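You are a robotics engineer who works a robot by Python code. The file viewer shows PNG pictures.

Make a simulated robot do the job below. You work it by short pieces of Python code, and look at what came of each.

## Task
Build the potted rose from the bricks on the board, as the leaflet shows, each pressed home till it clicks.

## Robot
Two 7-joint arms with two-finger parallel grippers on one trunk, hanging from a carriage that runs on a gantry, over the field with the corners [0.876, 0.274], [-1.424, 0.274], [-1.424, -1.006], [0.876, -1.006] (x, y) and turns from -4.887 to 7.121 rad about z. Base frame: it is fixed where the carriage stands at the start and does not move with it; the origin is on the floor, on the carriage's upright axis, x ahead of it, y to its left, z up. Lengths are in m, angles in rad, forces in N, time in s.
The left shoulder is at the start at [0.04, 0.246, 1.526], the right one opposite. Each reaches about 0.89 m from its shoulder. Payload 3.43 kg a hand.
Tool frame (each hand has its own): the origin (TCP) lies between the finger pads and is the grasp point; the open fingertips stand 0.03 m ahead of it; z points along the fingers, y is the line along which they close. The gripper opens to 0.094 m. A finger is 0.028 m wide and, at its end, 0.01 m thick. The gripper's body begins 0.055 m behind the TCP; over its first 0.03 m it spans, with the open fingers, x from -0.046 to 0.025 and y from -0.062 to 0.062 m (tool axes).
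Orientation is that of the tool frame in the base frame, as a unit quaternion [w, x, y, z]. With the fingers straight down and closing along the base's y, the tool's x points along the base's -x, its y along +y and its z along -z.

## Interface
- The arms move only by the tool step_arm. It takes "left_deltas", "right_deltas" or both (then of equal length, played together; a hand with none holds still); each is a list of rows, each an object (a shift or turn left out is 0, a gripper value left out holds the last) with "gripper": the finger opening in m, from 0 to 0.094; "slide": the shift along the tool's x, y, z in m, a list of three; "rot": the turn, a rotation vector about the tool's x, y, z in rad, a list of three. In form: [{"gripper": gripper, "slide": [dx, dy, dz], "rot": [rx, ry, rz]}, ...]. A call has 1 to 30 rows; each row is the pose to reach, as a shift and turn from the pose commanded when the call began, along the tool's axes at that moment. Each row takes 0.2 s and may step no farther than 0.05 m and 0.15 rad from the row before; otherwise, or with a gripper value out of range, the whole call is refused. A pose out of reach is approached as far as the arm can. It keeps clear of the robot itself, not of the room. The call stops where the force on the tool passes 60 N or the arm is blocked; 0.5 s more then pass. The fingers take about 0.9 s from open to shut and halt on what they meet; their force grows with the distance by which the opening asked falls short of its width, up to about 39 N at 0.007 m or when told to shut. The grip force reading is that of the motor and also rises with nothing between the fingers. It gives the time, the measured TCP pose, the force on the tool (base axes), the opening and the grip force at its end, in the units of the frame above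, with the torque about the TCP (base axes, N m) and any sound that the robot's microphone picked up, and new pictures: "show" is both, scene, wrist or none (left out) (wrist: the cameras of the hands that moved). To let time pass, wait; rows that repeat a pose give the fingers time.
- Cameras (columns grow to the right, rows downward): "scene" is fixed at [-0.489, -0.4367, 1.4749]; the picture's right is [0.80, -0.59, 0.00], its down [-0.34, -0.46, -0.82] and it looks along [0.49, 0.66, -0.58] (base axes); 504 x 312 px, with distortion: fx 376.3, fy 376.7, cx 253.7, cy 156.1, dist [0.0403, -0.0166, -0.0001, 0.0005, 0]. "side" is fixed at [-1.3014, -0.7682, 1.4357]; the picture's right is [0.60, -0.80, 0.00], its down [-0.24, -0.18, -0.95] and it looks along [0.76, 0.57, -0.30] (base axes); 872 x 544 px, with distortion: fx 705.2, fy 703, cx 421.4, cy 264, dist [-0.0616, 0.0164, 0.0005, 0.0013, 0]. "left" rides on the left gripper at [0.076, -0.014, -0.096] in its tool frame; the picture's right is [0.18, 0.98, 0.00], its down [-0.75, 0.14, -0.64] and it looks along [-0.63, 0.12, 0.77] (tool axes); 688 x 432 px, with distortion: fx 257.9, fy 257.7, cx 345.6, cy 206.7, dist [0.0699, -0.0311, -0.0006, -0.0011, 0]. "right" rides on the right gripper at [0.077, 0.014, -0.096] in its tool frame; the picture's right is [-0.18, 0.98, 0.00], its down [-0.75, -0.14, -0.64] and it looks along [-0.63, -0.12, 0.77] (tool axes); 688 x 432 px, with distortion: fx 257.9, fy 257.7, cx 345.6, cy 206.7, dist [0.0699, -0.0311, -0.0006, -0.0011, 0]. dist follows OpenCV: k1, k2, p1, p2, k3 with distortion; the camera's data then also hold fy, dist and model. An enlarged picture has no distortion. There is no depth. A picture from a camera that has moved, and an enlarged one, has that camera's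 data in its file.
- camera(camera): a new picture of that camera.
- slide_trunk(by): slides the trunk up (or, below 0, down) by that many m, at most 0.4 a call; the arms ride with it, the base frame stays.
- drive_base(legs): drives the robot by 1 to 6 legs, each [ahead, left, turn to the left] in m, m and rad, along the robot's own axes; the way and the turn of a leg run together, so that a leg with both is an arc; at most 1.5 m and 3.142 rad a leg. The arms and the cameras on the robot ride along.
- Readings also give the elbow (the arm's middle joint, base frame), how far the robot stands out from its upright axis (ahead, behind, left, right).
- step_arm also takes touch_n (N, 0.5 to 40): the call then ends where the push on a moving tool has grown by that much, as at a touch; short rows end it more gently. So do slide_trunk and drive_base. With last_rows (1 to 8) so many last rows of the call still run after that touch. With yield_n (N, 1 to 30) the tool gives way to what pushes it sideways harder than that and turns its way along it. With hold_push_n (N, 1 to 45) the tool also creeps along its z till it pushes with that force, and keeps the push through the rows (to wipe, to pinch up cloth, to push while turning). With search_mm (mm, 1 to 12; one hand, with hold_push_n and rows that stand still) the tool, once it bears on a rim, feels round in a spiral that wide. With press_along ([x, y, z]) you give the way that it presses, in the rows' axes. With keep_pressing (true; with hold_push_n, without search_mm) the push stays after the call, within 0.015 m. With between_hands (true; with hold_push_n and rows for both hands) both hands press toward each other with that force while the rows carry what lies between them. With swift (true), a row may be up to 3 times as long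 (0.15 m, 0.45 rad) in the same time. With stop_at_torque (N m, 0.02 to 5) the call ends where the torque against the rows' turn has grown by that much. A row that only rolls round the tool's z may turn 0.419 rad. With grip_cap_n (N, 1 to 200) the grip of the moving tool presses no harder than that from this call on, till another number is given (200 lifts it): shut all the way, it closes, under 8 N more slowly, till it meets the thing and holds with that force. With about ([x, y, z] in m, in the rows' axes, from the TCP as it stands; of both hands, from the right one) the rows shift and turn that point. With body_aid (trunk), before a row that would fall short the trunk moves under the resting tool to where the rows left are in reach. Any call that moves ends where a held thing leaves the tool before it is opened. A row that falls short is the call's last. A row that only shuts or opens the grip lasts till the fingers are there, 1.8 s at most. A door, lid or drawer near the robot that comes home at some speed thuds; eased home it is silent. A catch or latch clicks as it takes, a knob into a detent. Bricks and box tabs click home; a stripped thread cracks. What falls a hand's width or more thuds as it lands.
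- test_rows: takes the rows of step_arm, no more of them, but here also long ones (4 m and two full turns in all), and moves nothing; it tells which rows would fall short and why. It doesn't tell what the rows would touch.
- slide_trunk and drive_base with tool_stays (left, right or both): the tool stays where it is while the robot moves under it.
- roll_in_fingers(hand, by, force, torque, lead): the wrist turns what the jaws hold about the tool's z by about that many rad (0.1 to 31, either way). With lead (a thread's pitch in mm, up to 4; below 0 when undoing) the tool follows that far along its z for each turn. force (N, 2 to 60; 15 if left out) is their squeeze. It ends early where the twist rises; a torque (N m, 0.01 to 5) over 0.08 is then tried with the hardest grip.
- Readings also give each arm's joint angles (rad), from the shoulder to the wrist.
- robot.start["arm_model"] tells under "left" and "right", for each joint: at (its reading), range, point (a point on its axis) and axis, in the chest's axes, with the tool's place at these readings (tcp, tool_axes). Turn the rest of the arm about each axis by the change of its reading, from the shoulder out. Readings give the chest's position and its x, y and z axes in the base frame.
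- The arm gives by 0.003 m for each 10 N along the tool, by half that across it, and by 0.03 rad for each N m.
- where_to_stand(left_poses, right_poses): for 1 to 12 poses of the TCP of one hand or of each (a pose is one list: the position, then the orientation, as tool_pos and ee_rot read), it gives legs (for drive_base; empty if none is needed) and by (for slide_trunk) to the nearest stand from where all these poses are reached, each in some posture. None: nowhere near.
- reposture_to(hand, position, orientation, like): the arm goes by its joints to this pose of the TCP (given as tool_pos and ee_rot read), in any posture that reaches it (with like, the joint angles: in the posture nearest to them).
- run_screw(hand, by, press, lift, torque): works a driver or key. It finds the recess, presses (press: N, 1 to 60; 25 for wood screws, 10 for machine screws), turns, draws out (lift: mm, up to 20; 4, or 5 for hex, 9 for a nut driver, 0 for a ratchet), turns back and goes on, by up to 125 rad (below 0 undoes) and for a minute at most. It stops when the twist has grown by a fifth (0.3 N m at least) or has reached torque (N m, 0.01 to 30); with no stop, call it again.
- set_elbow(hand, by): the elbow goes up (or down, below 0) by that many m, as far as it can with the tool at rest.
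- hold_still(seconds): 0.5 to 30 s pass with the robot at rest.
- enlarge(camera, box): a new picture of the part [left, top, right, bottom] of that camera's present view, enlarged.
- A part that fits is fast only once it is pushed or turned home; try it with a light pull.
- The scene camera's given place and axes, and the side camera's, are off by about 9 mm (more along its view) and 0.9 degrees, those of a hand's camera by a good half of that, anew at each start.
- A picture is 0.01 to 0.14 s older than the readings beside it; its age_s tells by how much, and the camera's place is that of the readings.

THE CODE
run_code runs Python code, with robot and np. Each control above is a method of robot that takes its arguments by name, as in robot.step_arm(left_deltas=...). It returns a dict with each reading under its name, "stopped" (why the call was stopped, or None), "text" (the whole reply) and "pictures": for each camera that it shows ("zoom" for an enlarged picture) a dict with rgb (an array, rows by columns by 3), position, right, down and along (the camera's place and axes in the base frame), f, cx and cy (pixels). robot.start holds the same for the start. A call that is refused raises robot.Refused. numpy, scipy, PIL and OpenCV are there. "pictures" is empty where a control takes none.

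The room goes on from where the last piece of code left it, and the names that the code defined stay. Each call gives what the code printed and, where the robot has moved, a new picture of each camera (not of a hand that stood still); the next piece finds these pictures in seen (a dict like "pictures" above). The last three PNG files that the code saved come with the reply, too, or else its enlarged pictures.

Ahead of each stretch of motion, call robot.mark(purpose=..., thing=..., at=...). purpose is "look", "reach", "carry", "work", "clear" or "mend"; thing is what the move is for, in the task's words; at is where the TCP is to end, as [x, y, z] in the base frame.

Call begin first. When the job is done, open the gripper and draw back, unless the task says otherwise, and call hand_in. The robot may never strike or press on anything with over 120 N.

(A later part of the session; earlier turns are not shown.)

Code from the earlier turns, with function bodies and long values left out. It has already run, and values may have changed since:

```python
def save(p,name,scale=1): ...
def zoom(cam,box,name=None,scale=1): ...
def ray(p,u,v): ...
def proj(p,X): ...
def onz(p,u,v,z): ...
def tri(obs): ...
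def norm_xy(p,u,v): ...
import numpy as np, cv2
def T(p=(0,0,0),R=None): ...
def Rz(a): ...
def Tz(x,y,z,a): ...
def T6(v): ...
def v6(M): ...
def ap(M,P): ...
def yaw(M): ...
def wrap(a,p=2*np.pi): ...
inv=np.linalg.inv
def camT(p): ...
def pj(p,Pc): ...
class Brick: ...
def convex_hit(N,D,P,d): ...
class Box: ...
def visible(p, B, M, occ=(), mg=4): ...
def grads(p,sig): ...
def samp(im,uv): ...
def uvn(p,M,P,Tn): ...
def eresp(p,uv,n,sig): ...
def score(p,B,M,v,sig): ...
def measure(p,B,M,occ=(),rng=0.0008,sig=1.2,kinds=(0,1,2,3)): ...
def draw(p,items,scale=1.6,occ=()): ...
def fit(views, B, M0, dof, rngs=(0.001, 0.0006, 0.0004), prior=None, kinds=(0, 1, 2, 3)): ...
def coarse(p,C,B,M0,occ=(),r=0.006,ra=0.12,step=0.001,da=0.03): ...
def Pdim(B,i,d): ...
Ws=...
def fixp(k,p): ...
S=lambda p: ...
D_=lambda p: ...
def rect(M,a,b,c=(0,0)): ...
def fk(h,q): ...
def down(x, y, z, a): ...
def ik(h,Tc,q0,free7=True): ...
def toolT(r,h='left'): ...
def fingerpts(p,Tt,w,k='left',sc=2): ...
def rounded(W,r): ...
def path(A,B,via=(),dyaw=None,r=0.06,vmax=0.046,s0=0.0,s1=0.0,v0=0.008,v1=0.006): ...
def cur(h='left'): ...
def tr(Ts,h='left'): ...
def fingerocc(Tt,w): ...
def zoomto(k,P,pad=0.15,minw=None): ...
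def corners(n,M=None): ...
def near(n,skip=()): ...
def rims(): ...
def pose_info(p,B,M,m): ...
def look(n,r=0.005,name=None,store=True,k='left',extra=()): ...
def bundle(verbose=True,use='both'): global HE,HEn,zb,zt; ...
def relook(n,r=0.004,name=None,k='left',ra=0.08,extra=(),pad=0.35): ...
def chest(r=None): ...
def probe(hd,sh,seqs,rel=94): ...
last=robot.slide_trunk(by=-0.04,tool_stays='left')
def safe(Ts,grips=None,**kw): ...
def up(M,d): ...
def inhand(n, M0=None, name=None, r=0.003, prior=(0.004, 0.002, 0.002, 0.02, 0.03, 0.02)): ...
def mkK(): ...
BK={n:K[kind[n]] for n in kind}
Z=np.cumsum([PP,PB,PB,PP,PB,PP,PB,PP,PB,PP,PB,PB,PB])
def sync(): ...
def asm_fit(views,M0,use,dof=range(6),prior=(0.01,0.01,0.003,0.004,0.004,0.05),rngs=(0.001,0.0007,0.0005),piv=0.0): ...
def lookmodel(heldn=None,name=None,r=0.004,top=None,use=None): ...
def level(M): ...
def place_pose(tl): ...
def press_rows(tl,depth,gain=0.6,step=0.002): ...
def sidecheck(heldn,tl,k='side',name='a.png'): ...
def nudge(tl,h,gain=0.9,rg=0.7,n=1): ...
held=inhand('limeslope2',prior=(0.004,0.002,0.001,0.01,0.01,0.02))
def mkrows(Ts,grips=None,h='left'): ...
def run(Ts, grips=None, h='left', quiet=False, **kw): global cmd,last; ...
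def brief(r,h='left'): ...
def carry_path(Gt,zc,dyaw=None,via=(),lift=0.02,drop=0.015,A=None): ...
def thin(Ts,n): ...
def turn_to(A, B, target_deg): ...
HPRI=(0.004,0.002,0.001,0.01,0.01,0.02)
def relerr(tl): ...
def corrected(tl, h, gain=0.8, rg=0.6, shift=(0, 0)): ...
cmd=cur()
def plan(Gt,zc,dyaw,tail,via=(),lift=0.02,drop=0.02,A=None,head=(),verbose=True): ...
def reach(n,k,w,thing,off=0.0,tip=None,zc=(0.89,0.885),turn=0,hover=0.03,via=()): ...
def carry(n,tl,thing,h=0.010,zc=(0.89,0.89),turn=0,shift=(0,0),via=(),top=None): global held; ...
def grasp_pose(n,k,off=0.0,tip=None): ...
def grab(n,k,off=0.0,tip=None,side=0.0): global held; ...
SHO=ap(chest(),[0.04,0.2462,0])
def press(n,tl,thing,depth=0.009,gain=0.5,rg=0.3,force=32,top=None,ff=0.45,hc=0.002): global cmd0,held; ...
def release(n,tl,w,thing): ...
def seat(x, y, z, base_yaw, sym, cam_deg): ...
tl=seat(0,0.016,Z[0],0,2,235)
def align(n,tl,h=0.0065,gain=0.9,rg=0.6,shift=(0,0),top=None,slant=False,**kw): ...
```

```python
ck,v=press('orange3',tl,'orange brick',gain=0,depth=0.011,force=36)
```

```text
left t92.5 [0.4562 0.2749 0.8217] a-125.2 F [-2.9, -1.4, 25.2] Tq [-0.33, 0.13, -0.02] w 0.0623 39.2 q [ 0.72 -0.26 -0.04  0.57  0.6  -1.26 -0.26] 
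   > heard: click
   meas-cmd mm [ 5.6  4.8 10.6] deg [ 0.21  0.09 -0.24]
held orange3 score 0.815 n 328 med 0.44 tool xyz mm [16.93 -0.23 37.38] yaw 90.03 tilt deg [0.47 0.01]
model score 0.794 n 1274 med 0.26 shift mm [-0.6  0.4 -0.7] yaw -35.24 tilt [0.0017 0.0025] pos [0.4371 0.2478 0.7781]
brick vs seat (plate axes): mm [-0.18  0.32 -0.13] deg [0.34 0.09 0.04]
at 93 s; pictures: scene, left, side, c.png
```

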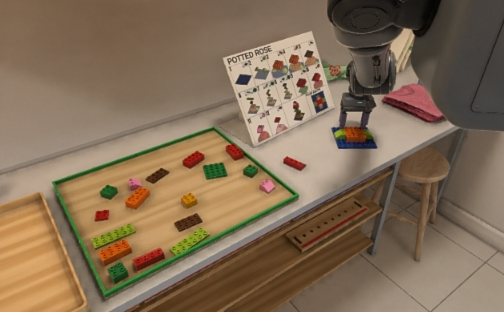

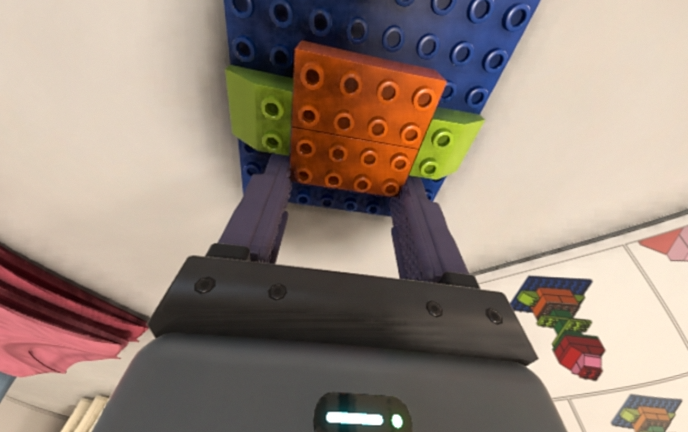

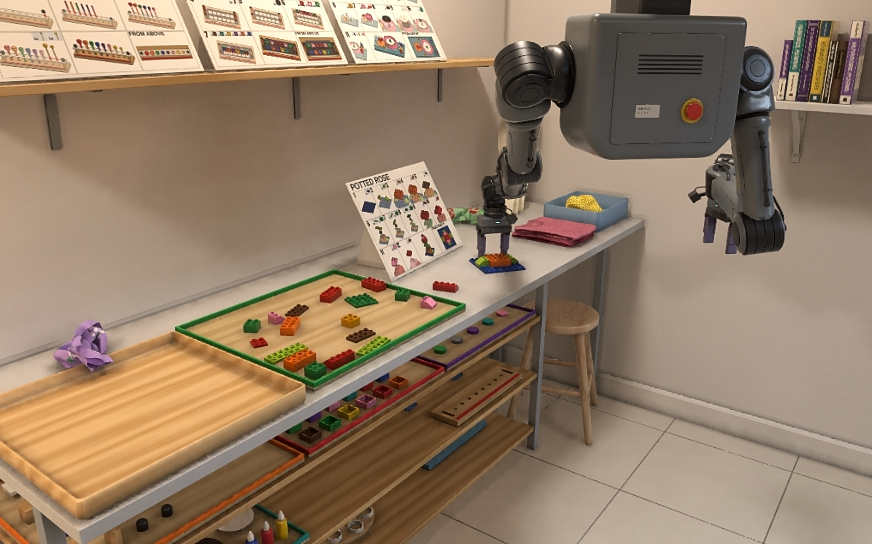

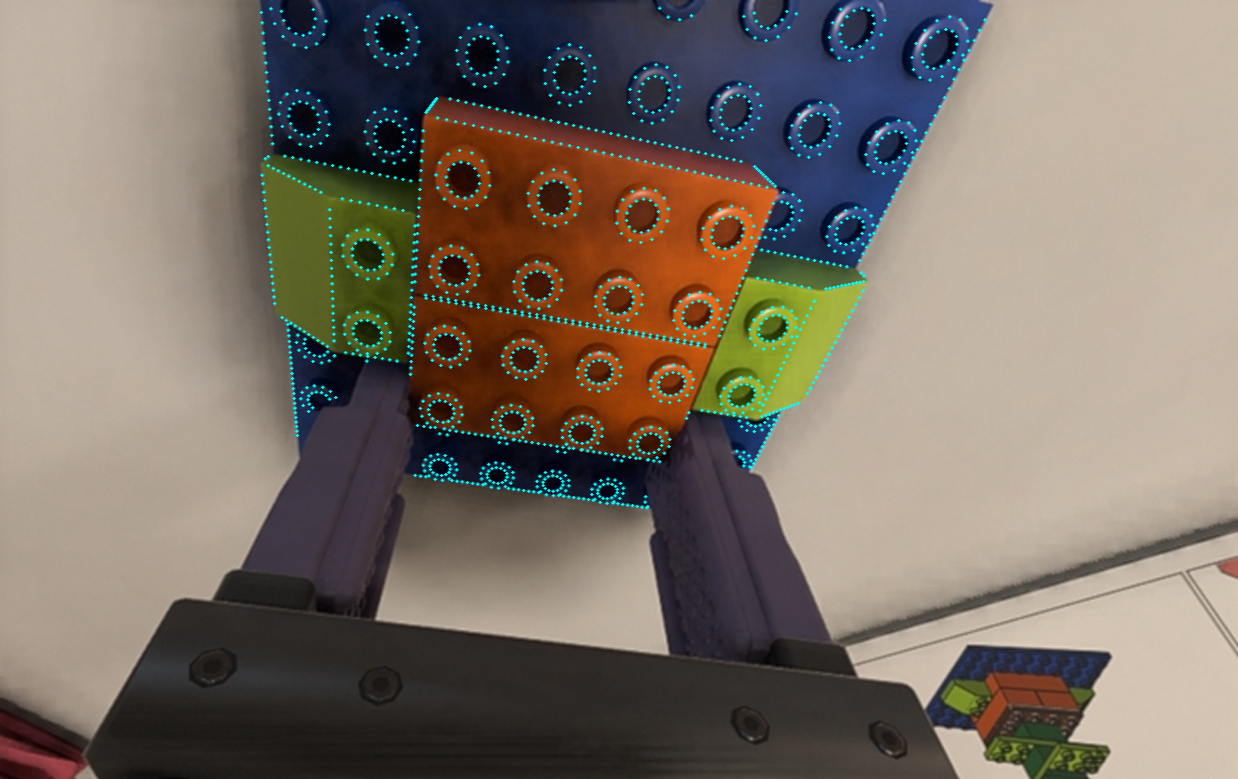

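```python
release('orange3',tl,0.076,'orange brick')
reach('orange2',2,0.044,'orange brick',zc=(0.885,0.88))
zg=zoomto('left',np.r_[corners('brown2'),corners('pink1')],pad=0.2);save(zg,'b.png',1.5)
for n in('brown2','pink1'): look(n,0.004)
grab('orange2',2)
tl=seat(-0.016,0,Z[1],np.pi/2,2,235)
v=carry('orange2',tl,'orange brick',h=0.011,zc=(0.88,0.895))
```

```text
left t93.6 [0.4566 0.2742 0.821 ] a-125.2 F [-0.1, -0.4, -0.4] Tq [0.0, -0.01, 0.04] w 0.0765 0.1 q [ 0.73 -0.26 -0.04  0.56  0.59 -1.25 -0.26] 
   meas-cmd mm [ 0.8 -0.  -1. ] deg [ 0.21  0.09 -0.24]
model score 0.793 n 1579 med 0.26 shift mm [ 0.7 -0.6  0.3] yaw -35.25 tilt [0.0018 0.0018] pos [0.4378 0.2472 0.7783]
plan rows 21 turn -23 (0, 0, 0, 0)
left t97.4 [0.2071 0.3063 0.8802] a-132.4 F [0.0, -0.4, -0.1] Tq [0.0, 0.0, -0.01] w 0.0445 0.1 q [ 0.18 -0.08  0.42  1.61 -0.71 -1.8   0.28] 
   > left hand out of reach, approached as far as the arm can: row 8 (row 8: the arm would meet the robot's body; short by 0.01 m and 0.0 rad)
   meas-cmd mm [0. 0. 0.] deg [0. 0. 0.]
Traceback (most recent call last):
  File "code55", line 3, in <module>
    reach('orange2',2,0.044,'orange brick',zc=(0.885,0.88))
    ~~~~~^^^^^^^^^^^^^^^^^^^^^^^^^^^^^^^^^^^^^^^^^^^^^^^^^^
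  File "code27", line 11, in relook
    M,sc=coarse(p,C,BK[n],Ws[n],occ,r=r,ra=ra,step=0.001 if r>0.003 else 0.0005,da=0.02)
         ~~~~~~^^^^^^^^^^^^^^^^^^^^^^^^^^^^^^^^^^^^^^^^^^^^^^^^^^^^^^^^^^^^^^^^^^^^^^^^^
cv2.error: OpenCV(4.12.0) /io/opencv/modules/imgproc/src/imgwarp.cpp:1703: error: (-215:Assertion failed) !_map1.empty() in function 'remap'
at 97 s; pictures: scene, left, side, 301_zoom.png, 304_zoom.png
```

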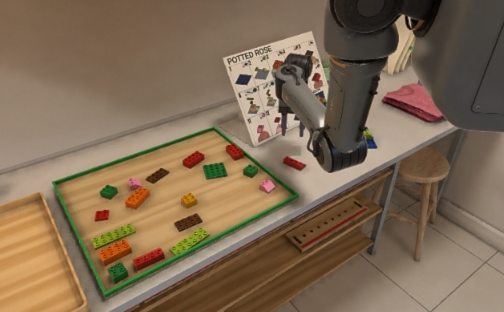

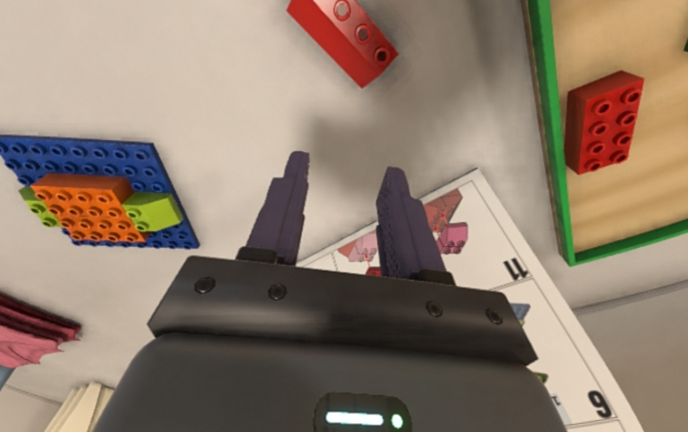

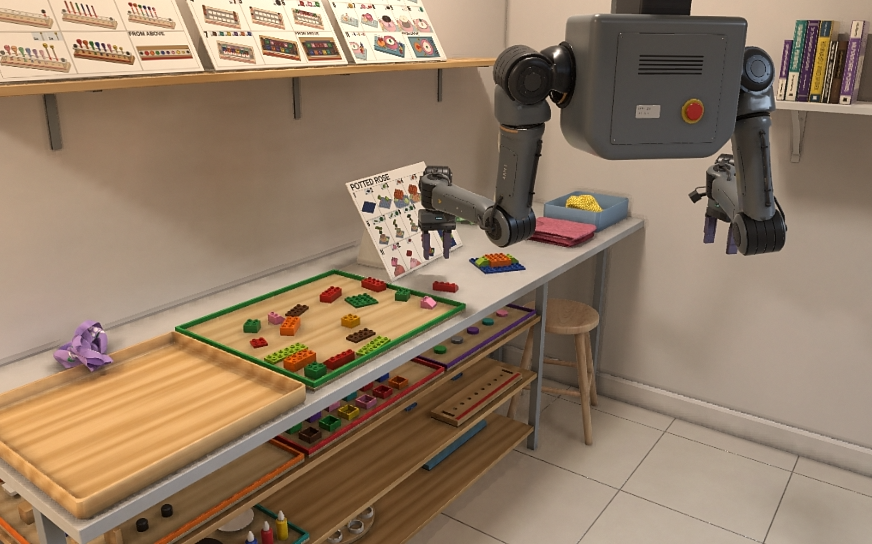

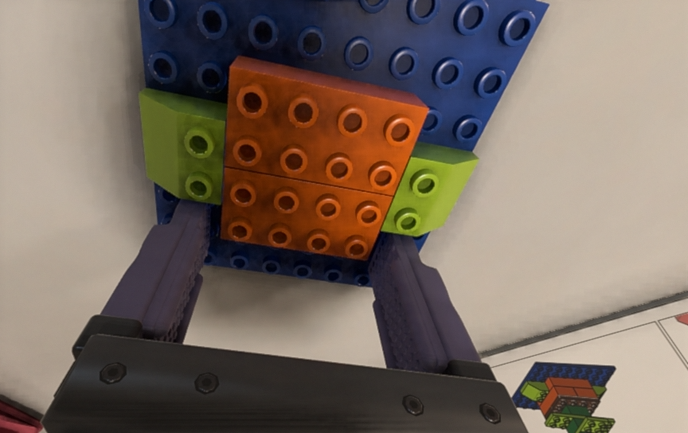

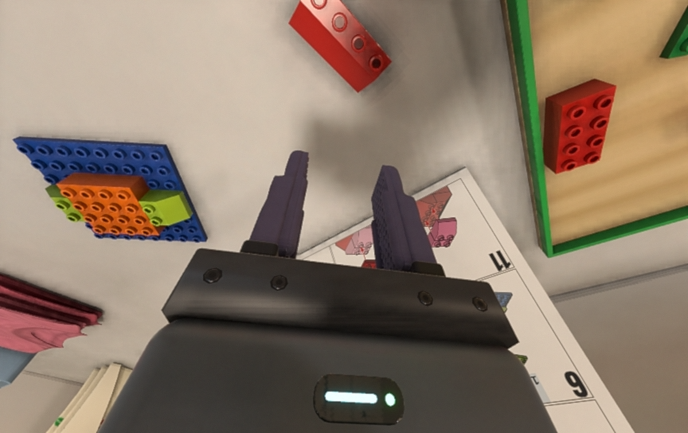

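```python
def risk(P):
    # how near the hand camera comes to a rising forearm
    w=0
    for M in P:
        d=M[:2,3]-SHO[:2];r=np.linalg.norm(d);dz=SHO[2]-(M[2,3]+0.19);D=min(np.hypot(r,dz),0.70)
        inc=np.degrees(-np.arctan2(dz,r)+np.arccos(np.clip((0.3624**2+D*D-0.34**2)/(2*0.3624*D),-1,1)))
        rho=abs(np.degrees(wrap(yaw(M)-np.arctan2(d[1],d[0])-np.pi)))
        w=max(w,min(inc-5,(50-rho)/4))
    return w
def plan(Gt,zc,dyaw,tail,via=(),lift=0.02,drop=0.02,A=None,head=(),verbose=True,dzs=(0,-0.02)):
    A=cmd if A is None else A;opts=[]
    for dz in dzs:
        a=A[:3,3].copy();b=Gt[:3,3].copy()
        a[2]=max(zc[0]+(dz if zc[0]<0.893 else 0),a[2]);b[2]=max(zc[1]+(dz if zc[1]<0.893 else 0),b[2])
        L=np.linalg.norm(a-b);bows=[list(via)]
        if not via and min(a[0],b[0])<-0.1 and max(a[0],b[0])>0.15:
            f=(0.03-a[0])/(b[0]-a[0]);m=a+(b-a)*f
            if m[1]<0.34: bows.append([np.array([0.03,0.37,m[2]])])
            if dz: bows+=[[np.array([0.03,y,min(m[2],0.868)])] for y in (m[1],0.37)]
        for vi,v in enumerate(bows):
            for f0,f1 in ((0,0),(0.25,0),(0.45,0),(0.6,0),(0,0.25),(0,0.45),(0,0.6),(0.75,0),(0,0.75)):
                P=path(A,Gt,[a,*v,b],dyaw=dyaw,s0=lift+f0*L,s1=drop+f1*L,r=0.06 if not vi else 0.12);rk=risk(P)
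                opts.append((len(P)+(2 if dz else 0)+0.5*vi+(3 if len(P)>30 else 0)+f0+f1+2.5*rk,P,(dz,vi,f0,f1,round(rk,1))))
    opts.sort(key=lambda o:o[0]);first=None
    for c,P,tag in opts[:25]:
        t=tr(list(head)+thin(P,30-len(tail)-len(head))+list(tail));first=first or t
        if t.startswith('every'):
            if verbose: print('plan rows',len(P),'turn',round(np.degrees(dyaw)),tag)
            return P
    raise RuntimeError('no plan: '+first)
def arrived():
    if last['stopped'] or 'out of reach' in last['text']: raise RuntimeError('move ended early')
def reach(n,k,w,thing,off=0.0,tip=None,zc=(0.89,0.885),turn=0,hover=0.03,via=(),P=None):
    G=grasp_pose(n,k,off,tip);H=up(G,hover+(0.004 if BK[n].h>0.01 else 0))
    if P is None: P=plan(H,zc,turn_to(cmd,H,turn),[G],via,lift=0.03,drop=0.005)
    robot.mark(purpose='reach',thing=thing,at=G[:3,3].tolist())
    run(P,[None if i<4 else w for i in range(len(P))]);arrived()
    M,sc=relook(n,0.005,'a.png',pad=1.0)
    if sc<0.6: raise RuntimeError('brick not where expected')
    Ws[n]=M
def carry(n,tl,thing,h=0.010,zc=(0.89,0.89),turn=0,shift=(0,0),via=(),top=None):
    global held
    Ws['plate']=level(Ws['plate']);sync()
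    Gt=Ws['plate']@T((shift[0],shift[1],h))@tl@inv(held)
    P=plan(Gt,zc,turn_to(cmd,Gt,turn),[up(place_pose(tl),-0.01)],via)
    robot.mark(purpose='carry',thing=thing,at=place_pose(tl)[:3,3].tolist())
    run(P);Ws.pop(n,None);arrived()
    held=inhand(n,prior=HPRI);sc=lookmodel(n,'c.png',r=0.005,top=top);return relerr(tl)
cmd=cur()
H=up(grasp_pose('orange2',2),0.034)
P=path(cmd,H,[(0.16,0.315,0.862),(-0.05,0.34,0.866),(-0.24,0.36,0.875)],s1=0.3,r=0.05);print(risk(P),tr(P))
reach('orange2',2,0.044,'orange brick',P=P)
zg=zoomto('left',np.r_[corners('brown2'),corners('pink1')],pad=0.2);save(zg,'b.png',1.5)
for n in('brown2','pink1'): look(n,0.004)
```

```text
1.085277898456856 left hand would fall short: row 2, 3, 4, 5, 6, 7, 8, 9, 10, 11, 12, 13, 14, 15 (row 2: the arm would meet the robot's body; short by 0.023 m and 0.035 rad; another posture of the arm reaches the last pose; with body_aid the robot looks for a place from which the rows are in reach)
left t98.1 [0.192  0.3087 0.8768] a-133.0 F [-0.5, 0.0, 0.1] Tq [0.0, 0.0, -0.04] w 0.0445 0.1 q [ 0.18 -0.07  0.45  1.62 -0.72 -1.79  0.25] 
   > left hand out of reach, approached as far as the arm can: row 2 (row 2: the arm would meet the robot's body; short by 0.023 m and 0.035 rad)
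   meas-cmd mm [0. 0. 0.] deg [0. 0. 0.]
Traceback (most recent call last):
  File "code56", line 53, in <module>
    reach('orange2',2,0.044,'orange brick',P=P)
    ~~~~~^^^^^^^^^^^^^^^^^^^^^^^^^^^^^^^^^^^^^^
  File "code56", line 38, in reach
    run(P,[None if i<4 else w for i in range(len(P))]);arrived()
                                                       ~~~~~~~^^
  File "code56", line 33, in arrived
    if last['stopped'] or 'out of reach' in last['text']: raise RuntimeError('move ended early')
                                                          ^^^^^^^^^^^^^^^^^^^^^^^^^^^^^^^^^^^^^^
RuntimeError: move ended early
at 98 s; pictures: scene, left, side
```

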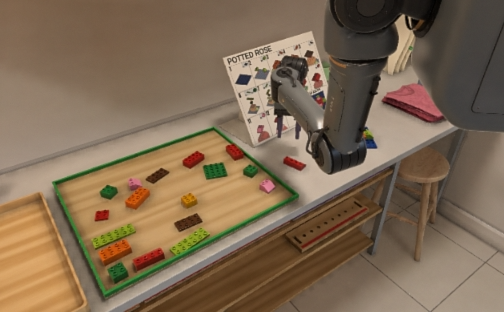

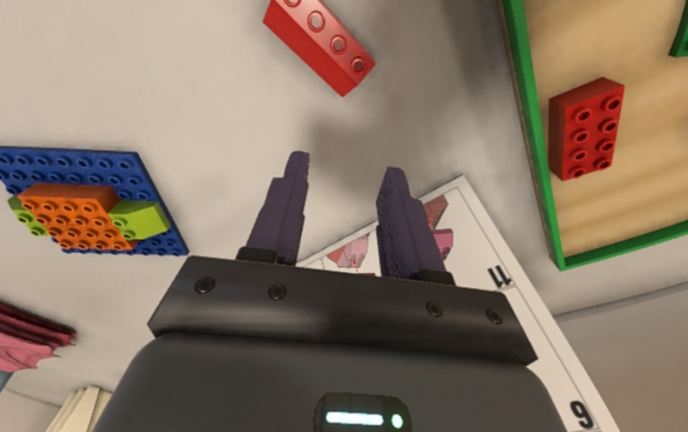

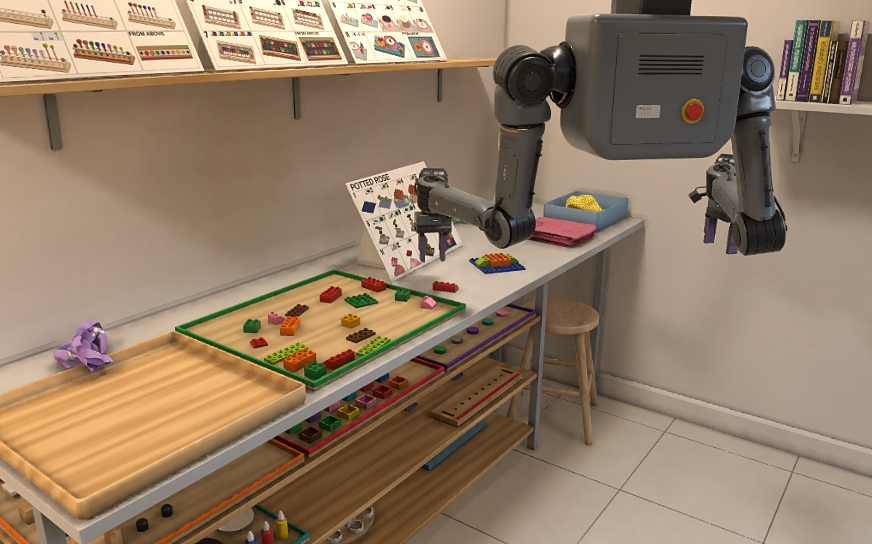

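```python
cmd=cur();ok=None
for zl in (0.855,0.85):
    for x1 in (0.185,0.192):
        for s0 in (0.02,0.03):
            P=path(cmd,H,[(x1,0.315,zl),(0.08,0.335,zl+0.003),(-0.08,0.345,0.866),(-0.25,0.36,0.875)],s0=s0,s1=0.35,r=0.03)
            t=tr(P);print(zl,x1,s0,len(P),round(risk(P),1),t[:90])
            if t.startswith('every') and ok is None: ok=P
```

```text
0.855 0.185 0.02 15 0 every row is in reach
0.855 0.185 0.03 15 0 left hand would fall short: row 5 (row 5: the arm would meet the robot's body; short by 0.
0.855 0.192 0.02 15 0 left hand would fall short: row 5 (row 5: the arm would meet the robot's body; short by 0.
0.855 0.192 0.03 15 0 left hand would fall short: row 5 (row 5: the arm would meet the robot's body; short by 0.
0.85 0.185 0.02 15 0 every row is in reach
0.85 0.185 0.03 15 0 every row is in reach
0.85 0.192 0.02 15 0 every row is in reach
0.85 0.192 0.03 15 0 every row is in reach
at 98 s; pictures: scene, side
```

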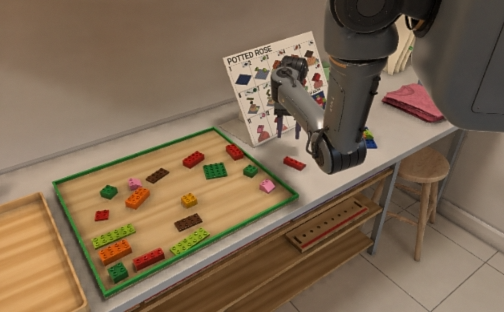

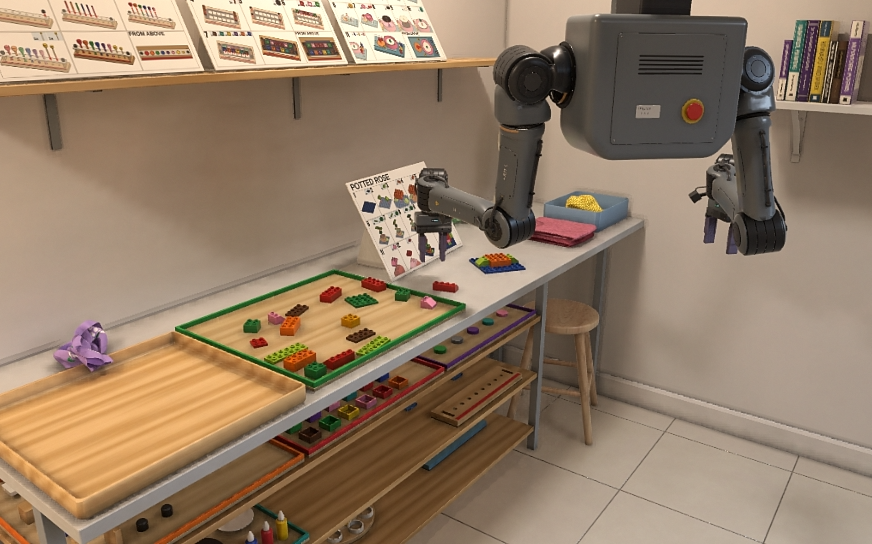

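```python
P=path(cmd,H,[(0.188,0.315,0.85),(0.08,0.335,0.853),(-0.08,0.345,0.866),(-0.25,0.36,0.875)],s0=0.02,s1=0.35,r=0.03)
assert tr(P).startswith('every')
reach('orange2',2,0.044,'orange brick',P=P)
zg=zoomto('left',np.r_[corners('brown2'),corners('pink1')],pad=0.2);save(zg,'b.png',1.5)
for n in('brown2','pink1'): look(n,0.004)
```

```text
left t101.6 [-0.2838  0.3623  0.8592] a-147.5 F [-0.6, 0.2, -0.2] Tq [0.0, -0.02, -0.02] w 0.0445 0.1 q [ 0.11  0.41  1.45  1.18 -0.98 -1.63 -0.75] 
   meas-cmd mm [ 1.5 -1.5  0.1] deg [ 0.28 -0.16  0.28]
orange2 left score 0.831 n 355 med 0.25 shift mm [ 1.6 -0.4] deg 0.04
brown2 score 0.833 n 320 med 0.18 shift mm [ 1.4 -0.5  0.3] rot deg [-0.04  0.11  0.01]
pink1 score 0.914 n 33 med 0.15 shift mm [ 1.5 -0.3  0. ] rot deg [-0.1   0.01  0.05]
at 102 s; pictures: scene, left, side, a.png, b.png
```

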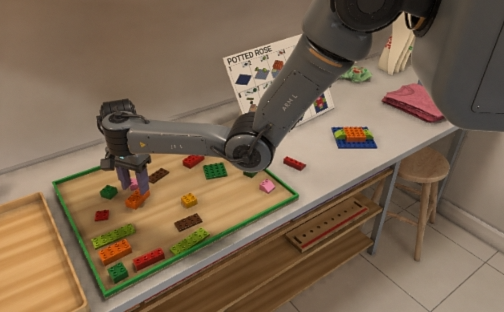

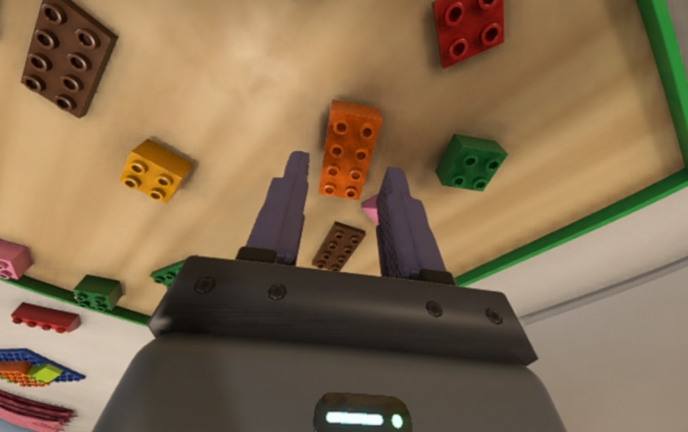

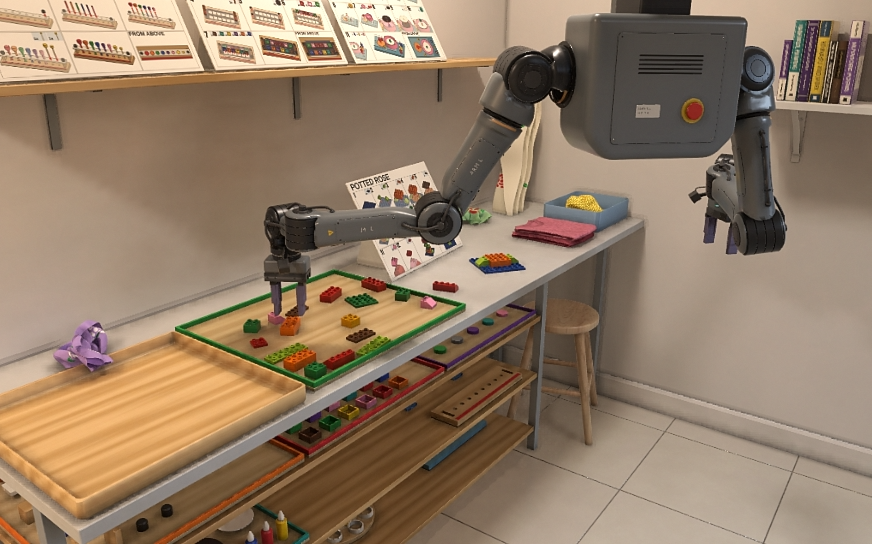

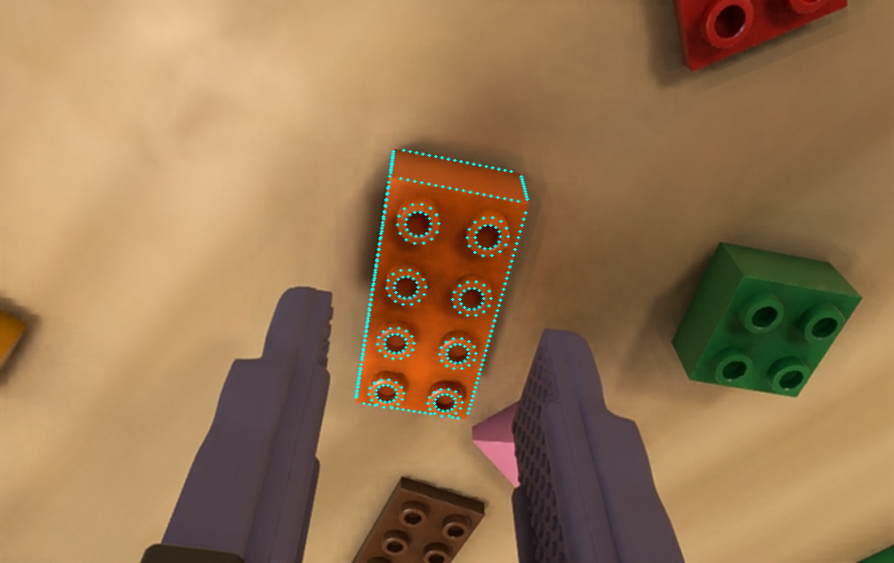

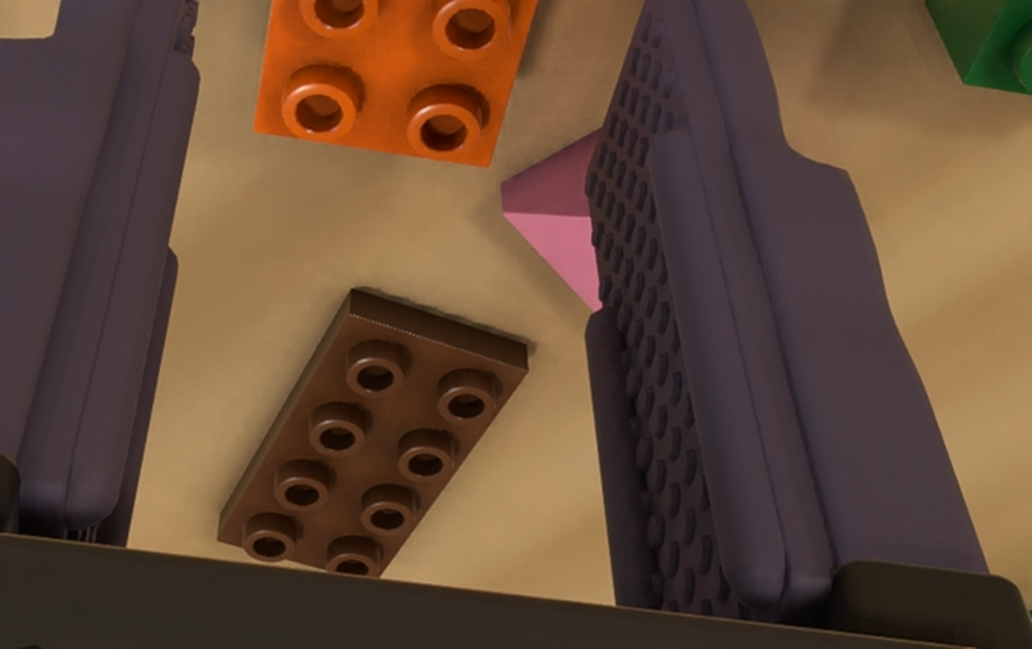

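```python
grab('orange2',2)
tl=seat(-0.016,0,Z[1],np.pi/2,2,235)
v=carry('orange2',tl,'orange brick',h=0.011,zc=(0.875,0.875))
```

```text
left t103.5 [-0.2837  0.3619  0.8236] a-147.5 F [0.2, -0.2, 0.3] Tq [-0.01, 0.02, -0.03] w 0.0445 0.0 q [ 0.03  0.44  1.35  1.09 -0.9  -1.48 -0.74] 
   meas-cmd mm [ 0.1 -1.5 -1.5] deg [ 0.28 -0.16  0.24]
orange2 left score 0.788 n 344 med 0.49 shift mm [-1.8 -0.4] deg 0.17
before closing: brick in tool mm [ 1.2  1.8 37.5]
grip 0.0303 39.0 [0.1, 0.2, 1.0]
held orange2 score 0.777 n 274 med 0.26 tool xyz mm [ 0.18 -0.29 38.51] yaw 179.95 tilt deg [ 0.24 -0.39]
plan rows 20 turn 23 (-0.02, 0, 0, 0, 0)
left t109.0 [0.4241 0.2567 0.8537] a-125.0 F [-0.7, 0.6, 0.2] Tq [0.02, 0.03, 0.0] w 0.0303 38.9 q [ 0.49 -0.07 -0.16  1.07 -0.35 -1.56  0.64] 
   meas-cmd mm [-0.5  0.2  0.3] deg [0.11 0.19 0.23]
held orange2 score 0.866 n 282 med 0.25 tool xyz mm [ 0.43 -0.4  38.13] yaw 179.92 tilt deg [ 0.44 -0.44]
model score 0.703 n 1289 med 0.4 shift mm [-0.8  1.5  0.3] yaw -35.13 tilt [0.0009 0.0006] pos [0.4369 0.2487 0.7786]
brick vs seat (plate axes): mm [ 0.96 -1.05 11.37] deg [-0.02 -0.01  0.08]
at 109 s; pictures: scene, left, side, c.png
```

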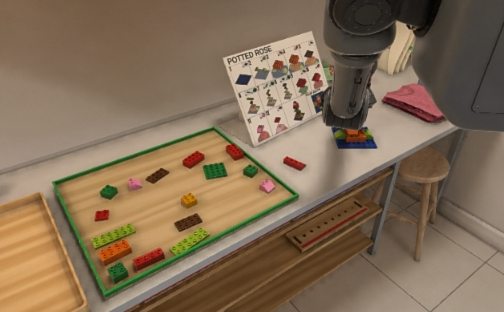

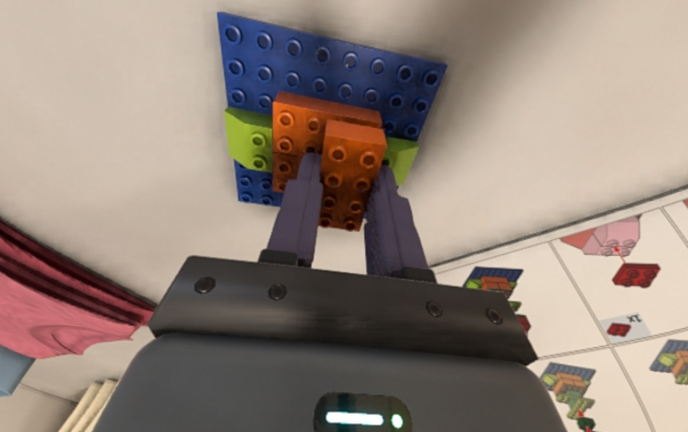

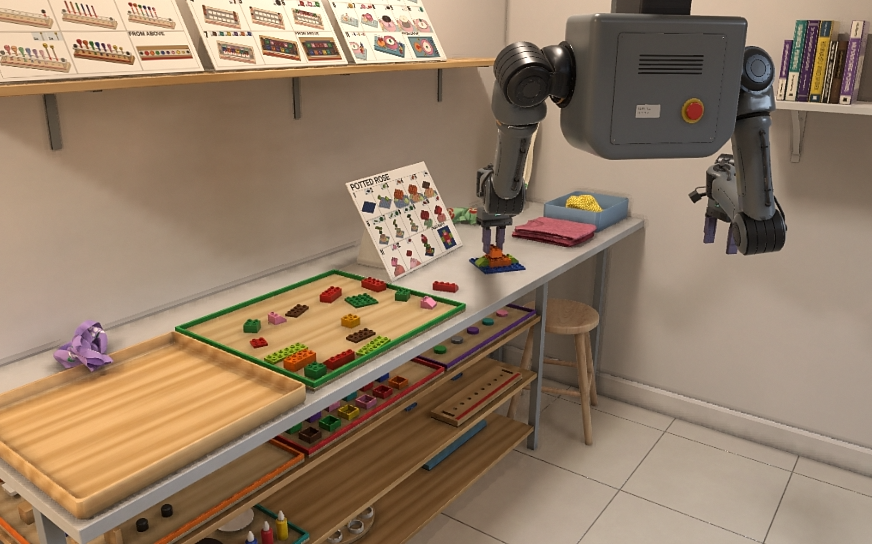

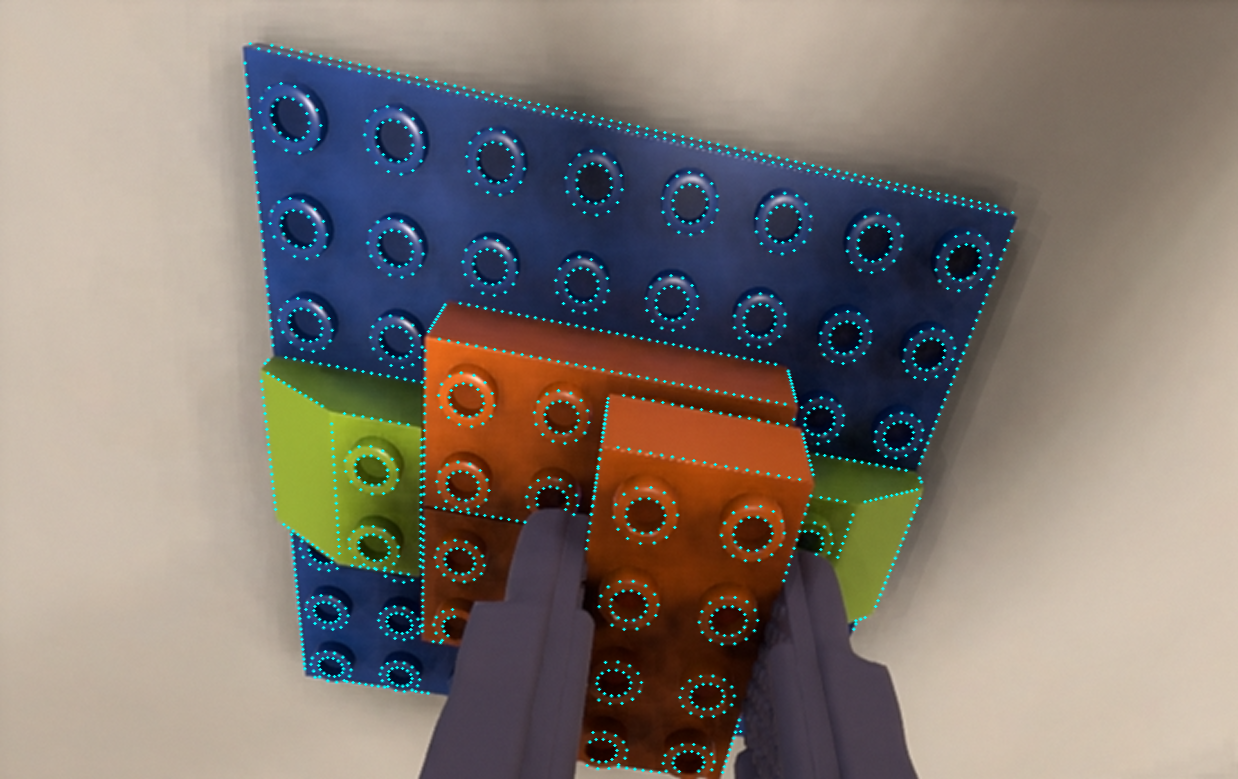

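```python
def finish(n,tl,thing,v,top=None,slant=False,depth=0.010,tol=0.0009,**kw):
    for i in range(3):
        if v[2]<0.008 and np.linalg.norm(v[:2])<tol and abs(v[5])<0.012: break
        v=align(n,tl,top=top,slant=slant and i==0,**({'touch_n':6} if slant and i==0 else {}))
        if last['stopped']: raise RuntimeError('touched on the way down')
    else:
        if np.linalg.norm(v[:2])>0.0012: raise RuntimeError('not aligned')
    ck,v=press(n,tl,thing,gain=0.6 if np.linalg.norm(v[:2])>0.0004 else 0,depth=depth,force=36,top=top,**kw)
    if not ck or abs(v[2])>0.0012: raise RuntimeError('no click')
finish('orange2',tl,'orange brick',v)
```

```text
left t109.7 [0.4251 0.2583 0.8469] a-125.0 F [-0.2, 0.3, -0.5] Tq [0.0, -0.02, 0.01] w 0.0303 38.5 q [ 0.5  -0.07 -0.17  1.04 -0.34 -1.54  0.64] 
   meas-cmd mm [ 0.7  0.6 -1.6] deg [0.1  0.19 0.3 ]
model score 0.756 n 1285 med 0.4 shift mm [ 0.9 -0.5 -0.8] yaw -35.25 tilt [-0.0004 -0.0004] pos [0.4378 0.2481 0.7778]
brick vs seat (plate axes): mm [-0.17  0.79  5.37] deg [-0.11  0.02  0.19]
left t111.5 [0.4245 0.257  0.8467] a-125.5 F [-4.2, -2.5, 31.0] Tq [0.08, 0.64, 0.17] w 0.0303 38.6 q [ 0.49 -0.07 -0.18  1.04 -0.34 -1.54  0.64] 
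   meas-cmd mm [ 4.7  2.9 13.5] deg [ 0.22  0.68 -0.04]
held orange2 score 0.861 n 284 med 0.25 tool xyz mm [ 0.48 -0.38 38.05] yaw 179.95 tilt deg [ 0.29 -0.49]
model score 0.692 n 1270 med 0.35 shift mm [-1.2  0.3  0.9] yaw -35.35 tilt [0.0015 0.001 ] pos [0.4366 0.2484 0.7787]
brick vs seat (plate axes): mm [ 0.91 -0.36  4.35] deg [-0.17  0.59 -0.18]
Traceback (most recent call last):
  File "code60", line 11, in <module>
    finish('orange2',tl,'orange brick',v)
    ~~~~~~^^^^^^^^^^^^^^^^^^^^^^^^^^^^^^^
  File "code60", line 10, in finish
    if not ck or abs(v[2])>0.0012: raise RuntimeError('no click')
                                   ^^^^^^^^^^^^^^^^^^^^^^^^^^^^^^
RuntimeError: no click
at 112 s; pictures: scene, left, side, c.png
```

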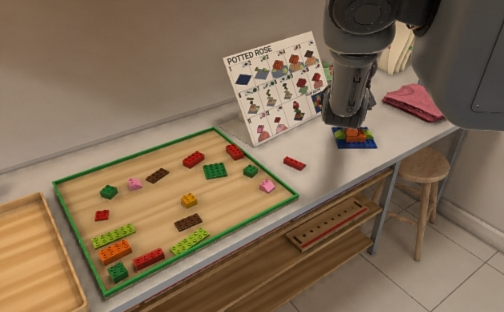

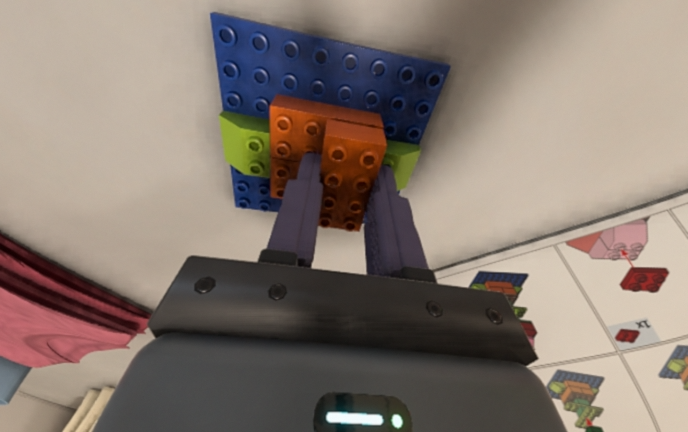

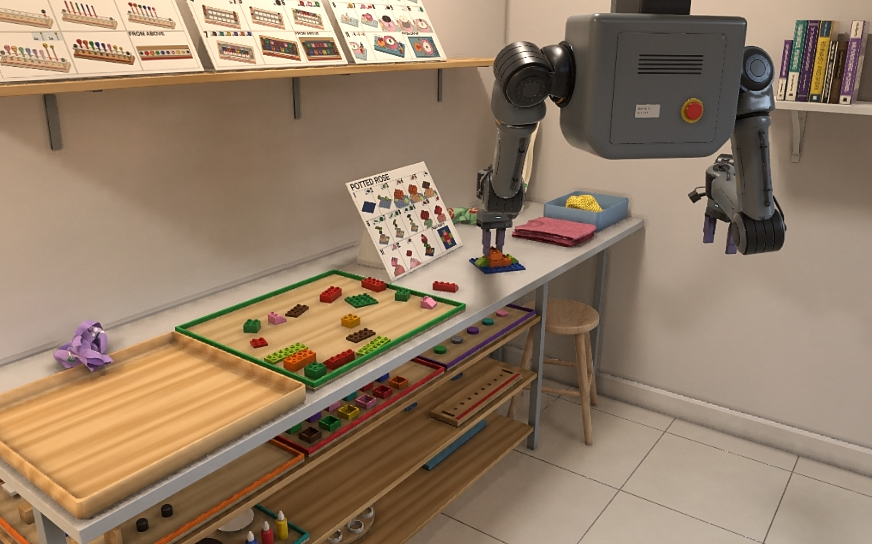

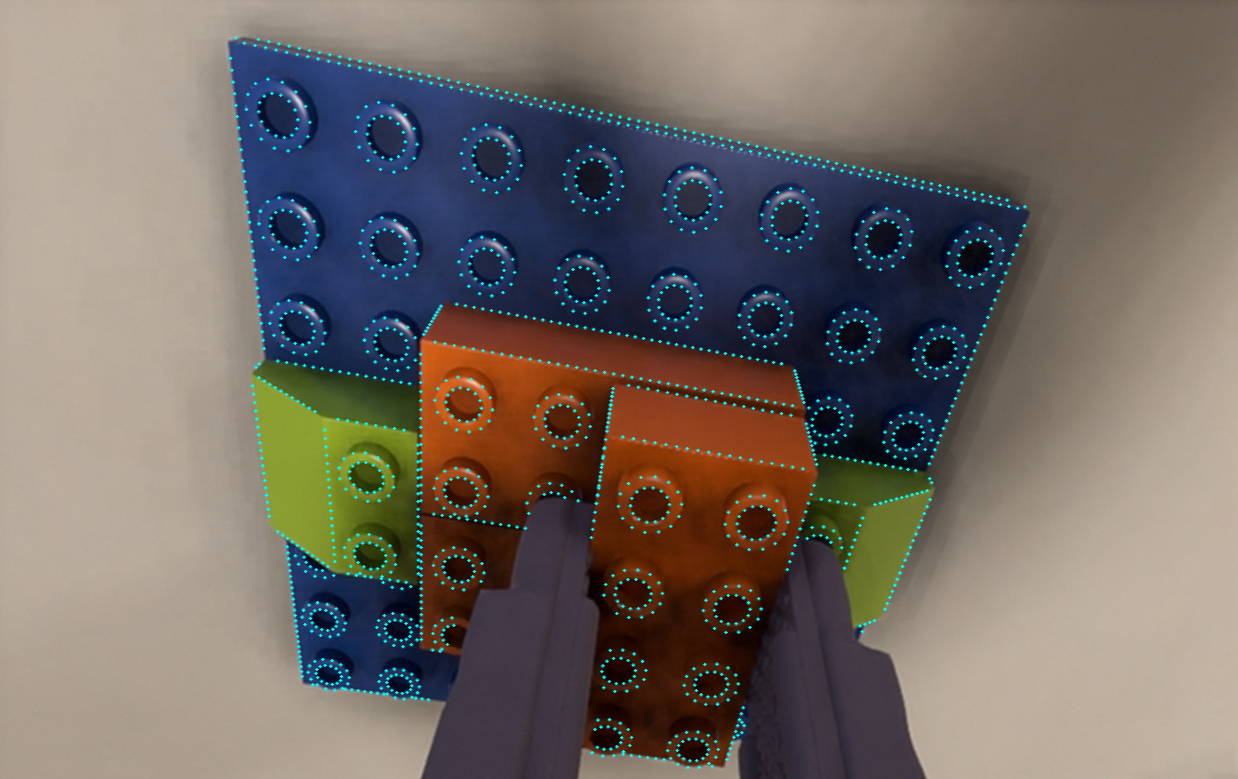

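```python
def unload(n,tl,thing,v,top=None,gain=0.5):
    # back to the pose from which the press began, less part of the error seen under load
    robot.mark(purpose='mend',thing=thing,at=place_pose(tl)[:3,3].tolist())
    B=up(cmd0,0.0008);mid=cmd@T6(v6(inv(cmd)@B)*0.55)
    B2=T(-Ws['plate'][:3,:3]@np.r_[v[:2]*gain,0])@B
    run([mid,B,B2]);lookmodel(n,'c.png',r=0.004,top=top);return relerr(tl)
v=unload('orange2',tl,'orange brick',relerr(tl))
```

```text
brick vs seat (plate axes): mm [ 0.91 -0.36  4.35] deg [-0.17  0.59 -0.18]
left t112.4 [0.4242 0.2571 0.8463] a-125.3 F [0.0, -0.5, -1.1] Tq [0.03, 0.0, 0.0] w 0.0303 39.2 q [ 0.49 -0.07 -0.17  1.05 -0.34 -1.54  0.63] 
   > heard: click
   meas-cmd mm [ 0.3 -0.6 -3. ] deg [0.18 0.02 0.11]
model score 0.611 n 910 med 0.59 shift mm [0.4 0.5 1.1] yaw -35.18 tilt [ 0.0099 -0.0077] pos [0.437  0.2489 0.7798]
brick vs seat (plate axes): mm [ 0.61 -0.7   2.68] deg [ 0.05 -0.66 -0.2 ]
at 112 s; pictures: scene, side, c.png
```

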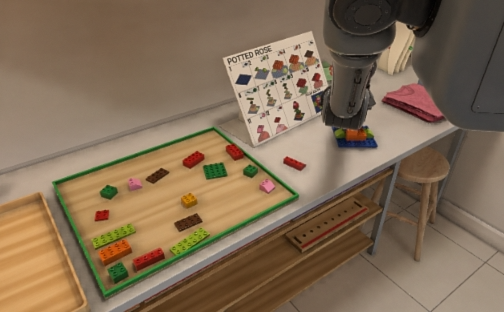

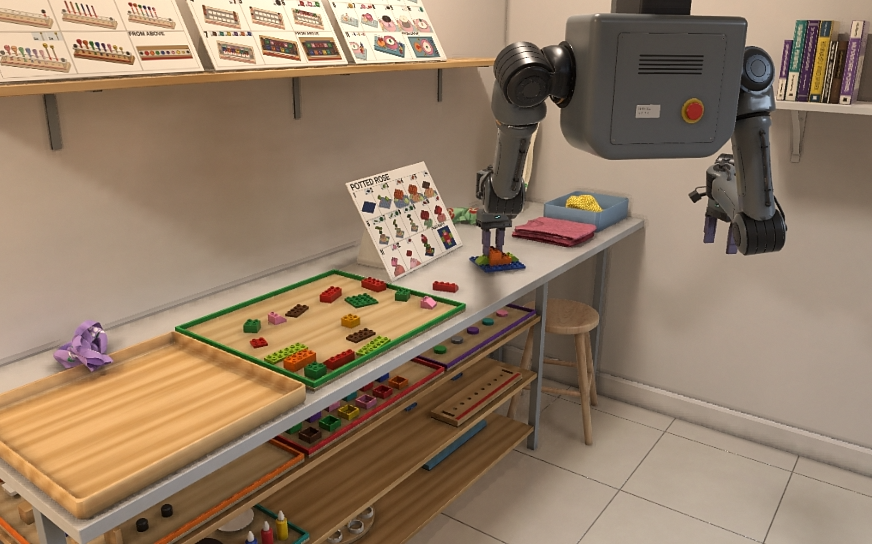

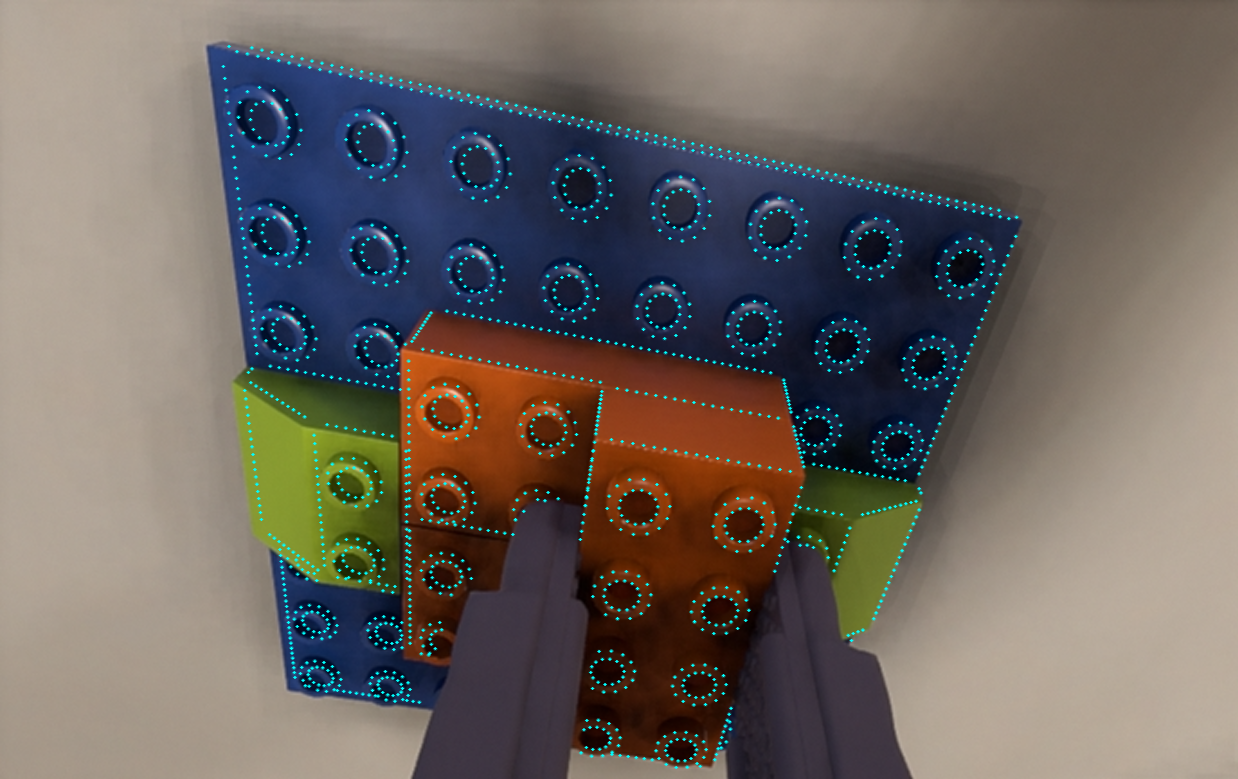

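```python
Ws['plate']=cur()@held@inv(tl);print(np.round(Ws['plate'][:3,3],4))
lookmodel('orange2','c.png',r=0.002);relerr(tl)
dz=Ws['plate'][2,3]-0.7783
robot.mark(purpose='work',thing='orange brick',at=up(cur(),-dz)[:3,3].tolist())
rad=cmd[:3,3]-SHO;rad[2]=0;rad/=np.linalg.norm(rad);cmd0=cmd
run([T(np.array([0,0,-d])-rad*0.45*max(0,d-dz-0.002))@cmd for d in (0.003,0.006,0.009,0.012)],touch_n=25)
Ws['plate'][2,3]=0.7783
lookmodel('orange2','c.png',r=0.004);relerr(tl)
release('orange2',tl,0.046,'orange brick')
```

```text
[0.4373 0.2477 0.7826]
model score 0.764 n 1250 med 0.46 shift mm [-0.   0.2 -0.3] yaw -35.24 tilt [ 0.001  -0.0002] pos [0.4373 0.2479 0.7824]
brick vs seat (plate axes): mm [ 0.11 -0.13  0.28] deg [ 0.11  0.   -0.14]
left t113.5 [0.4235 0.2574 0.8429] a-125.3 F [1.7, 2.8, 7.7] Tq [-0.27, 0.1, 0.03] w 0.0303 38.6 q [ 0.49 -0.06 -0.17  1.04 -0.34 -1.52  0.63] 
   meas-cmd mm [1.8 1.3 5.6] deg [0.18 0.02 0.11]
model score 0.74 n 1257 med 0.44 shift mm [-0.7  0.3  0.7] yaw -35.25 tilt [ 0.001  -0.0004] pos [0.4366 0.2482 0.779 ]
brick vs seat (plate axes): mm [ 0.11 -0.15  0.27] deg [ 0.1  -0.01 -0.13]
left t114.5 [0.4231 0.2567 0.8424] a-125.3 F [0.0, 0.3, -0.3] Tq [-0.03, 0.03, 0.02] w 0.0465 0.1 q [ 0.49 -0.06 -0.17  1.04 -0.34 -1.52  0.63] 
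   meas-cmd mm [-0.6 -0.8 -0.8] deg [0.18 0.02 0.11]
model score 0.753 n 1567 med 0.42 shift mm [ 0.1 -0.1  0.6] yaw -35.25 tilt [ 0.0013 -0.0012] pos [0.4367 0.2481 0.7795]
at 115 s; pictures: scene, left, side, c.png
```

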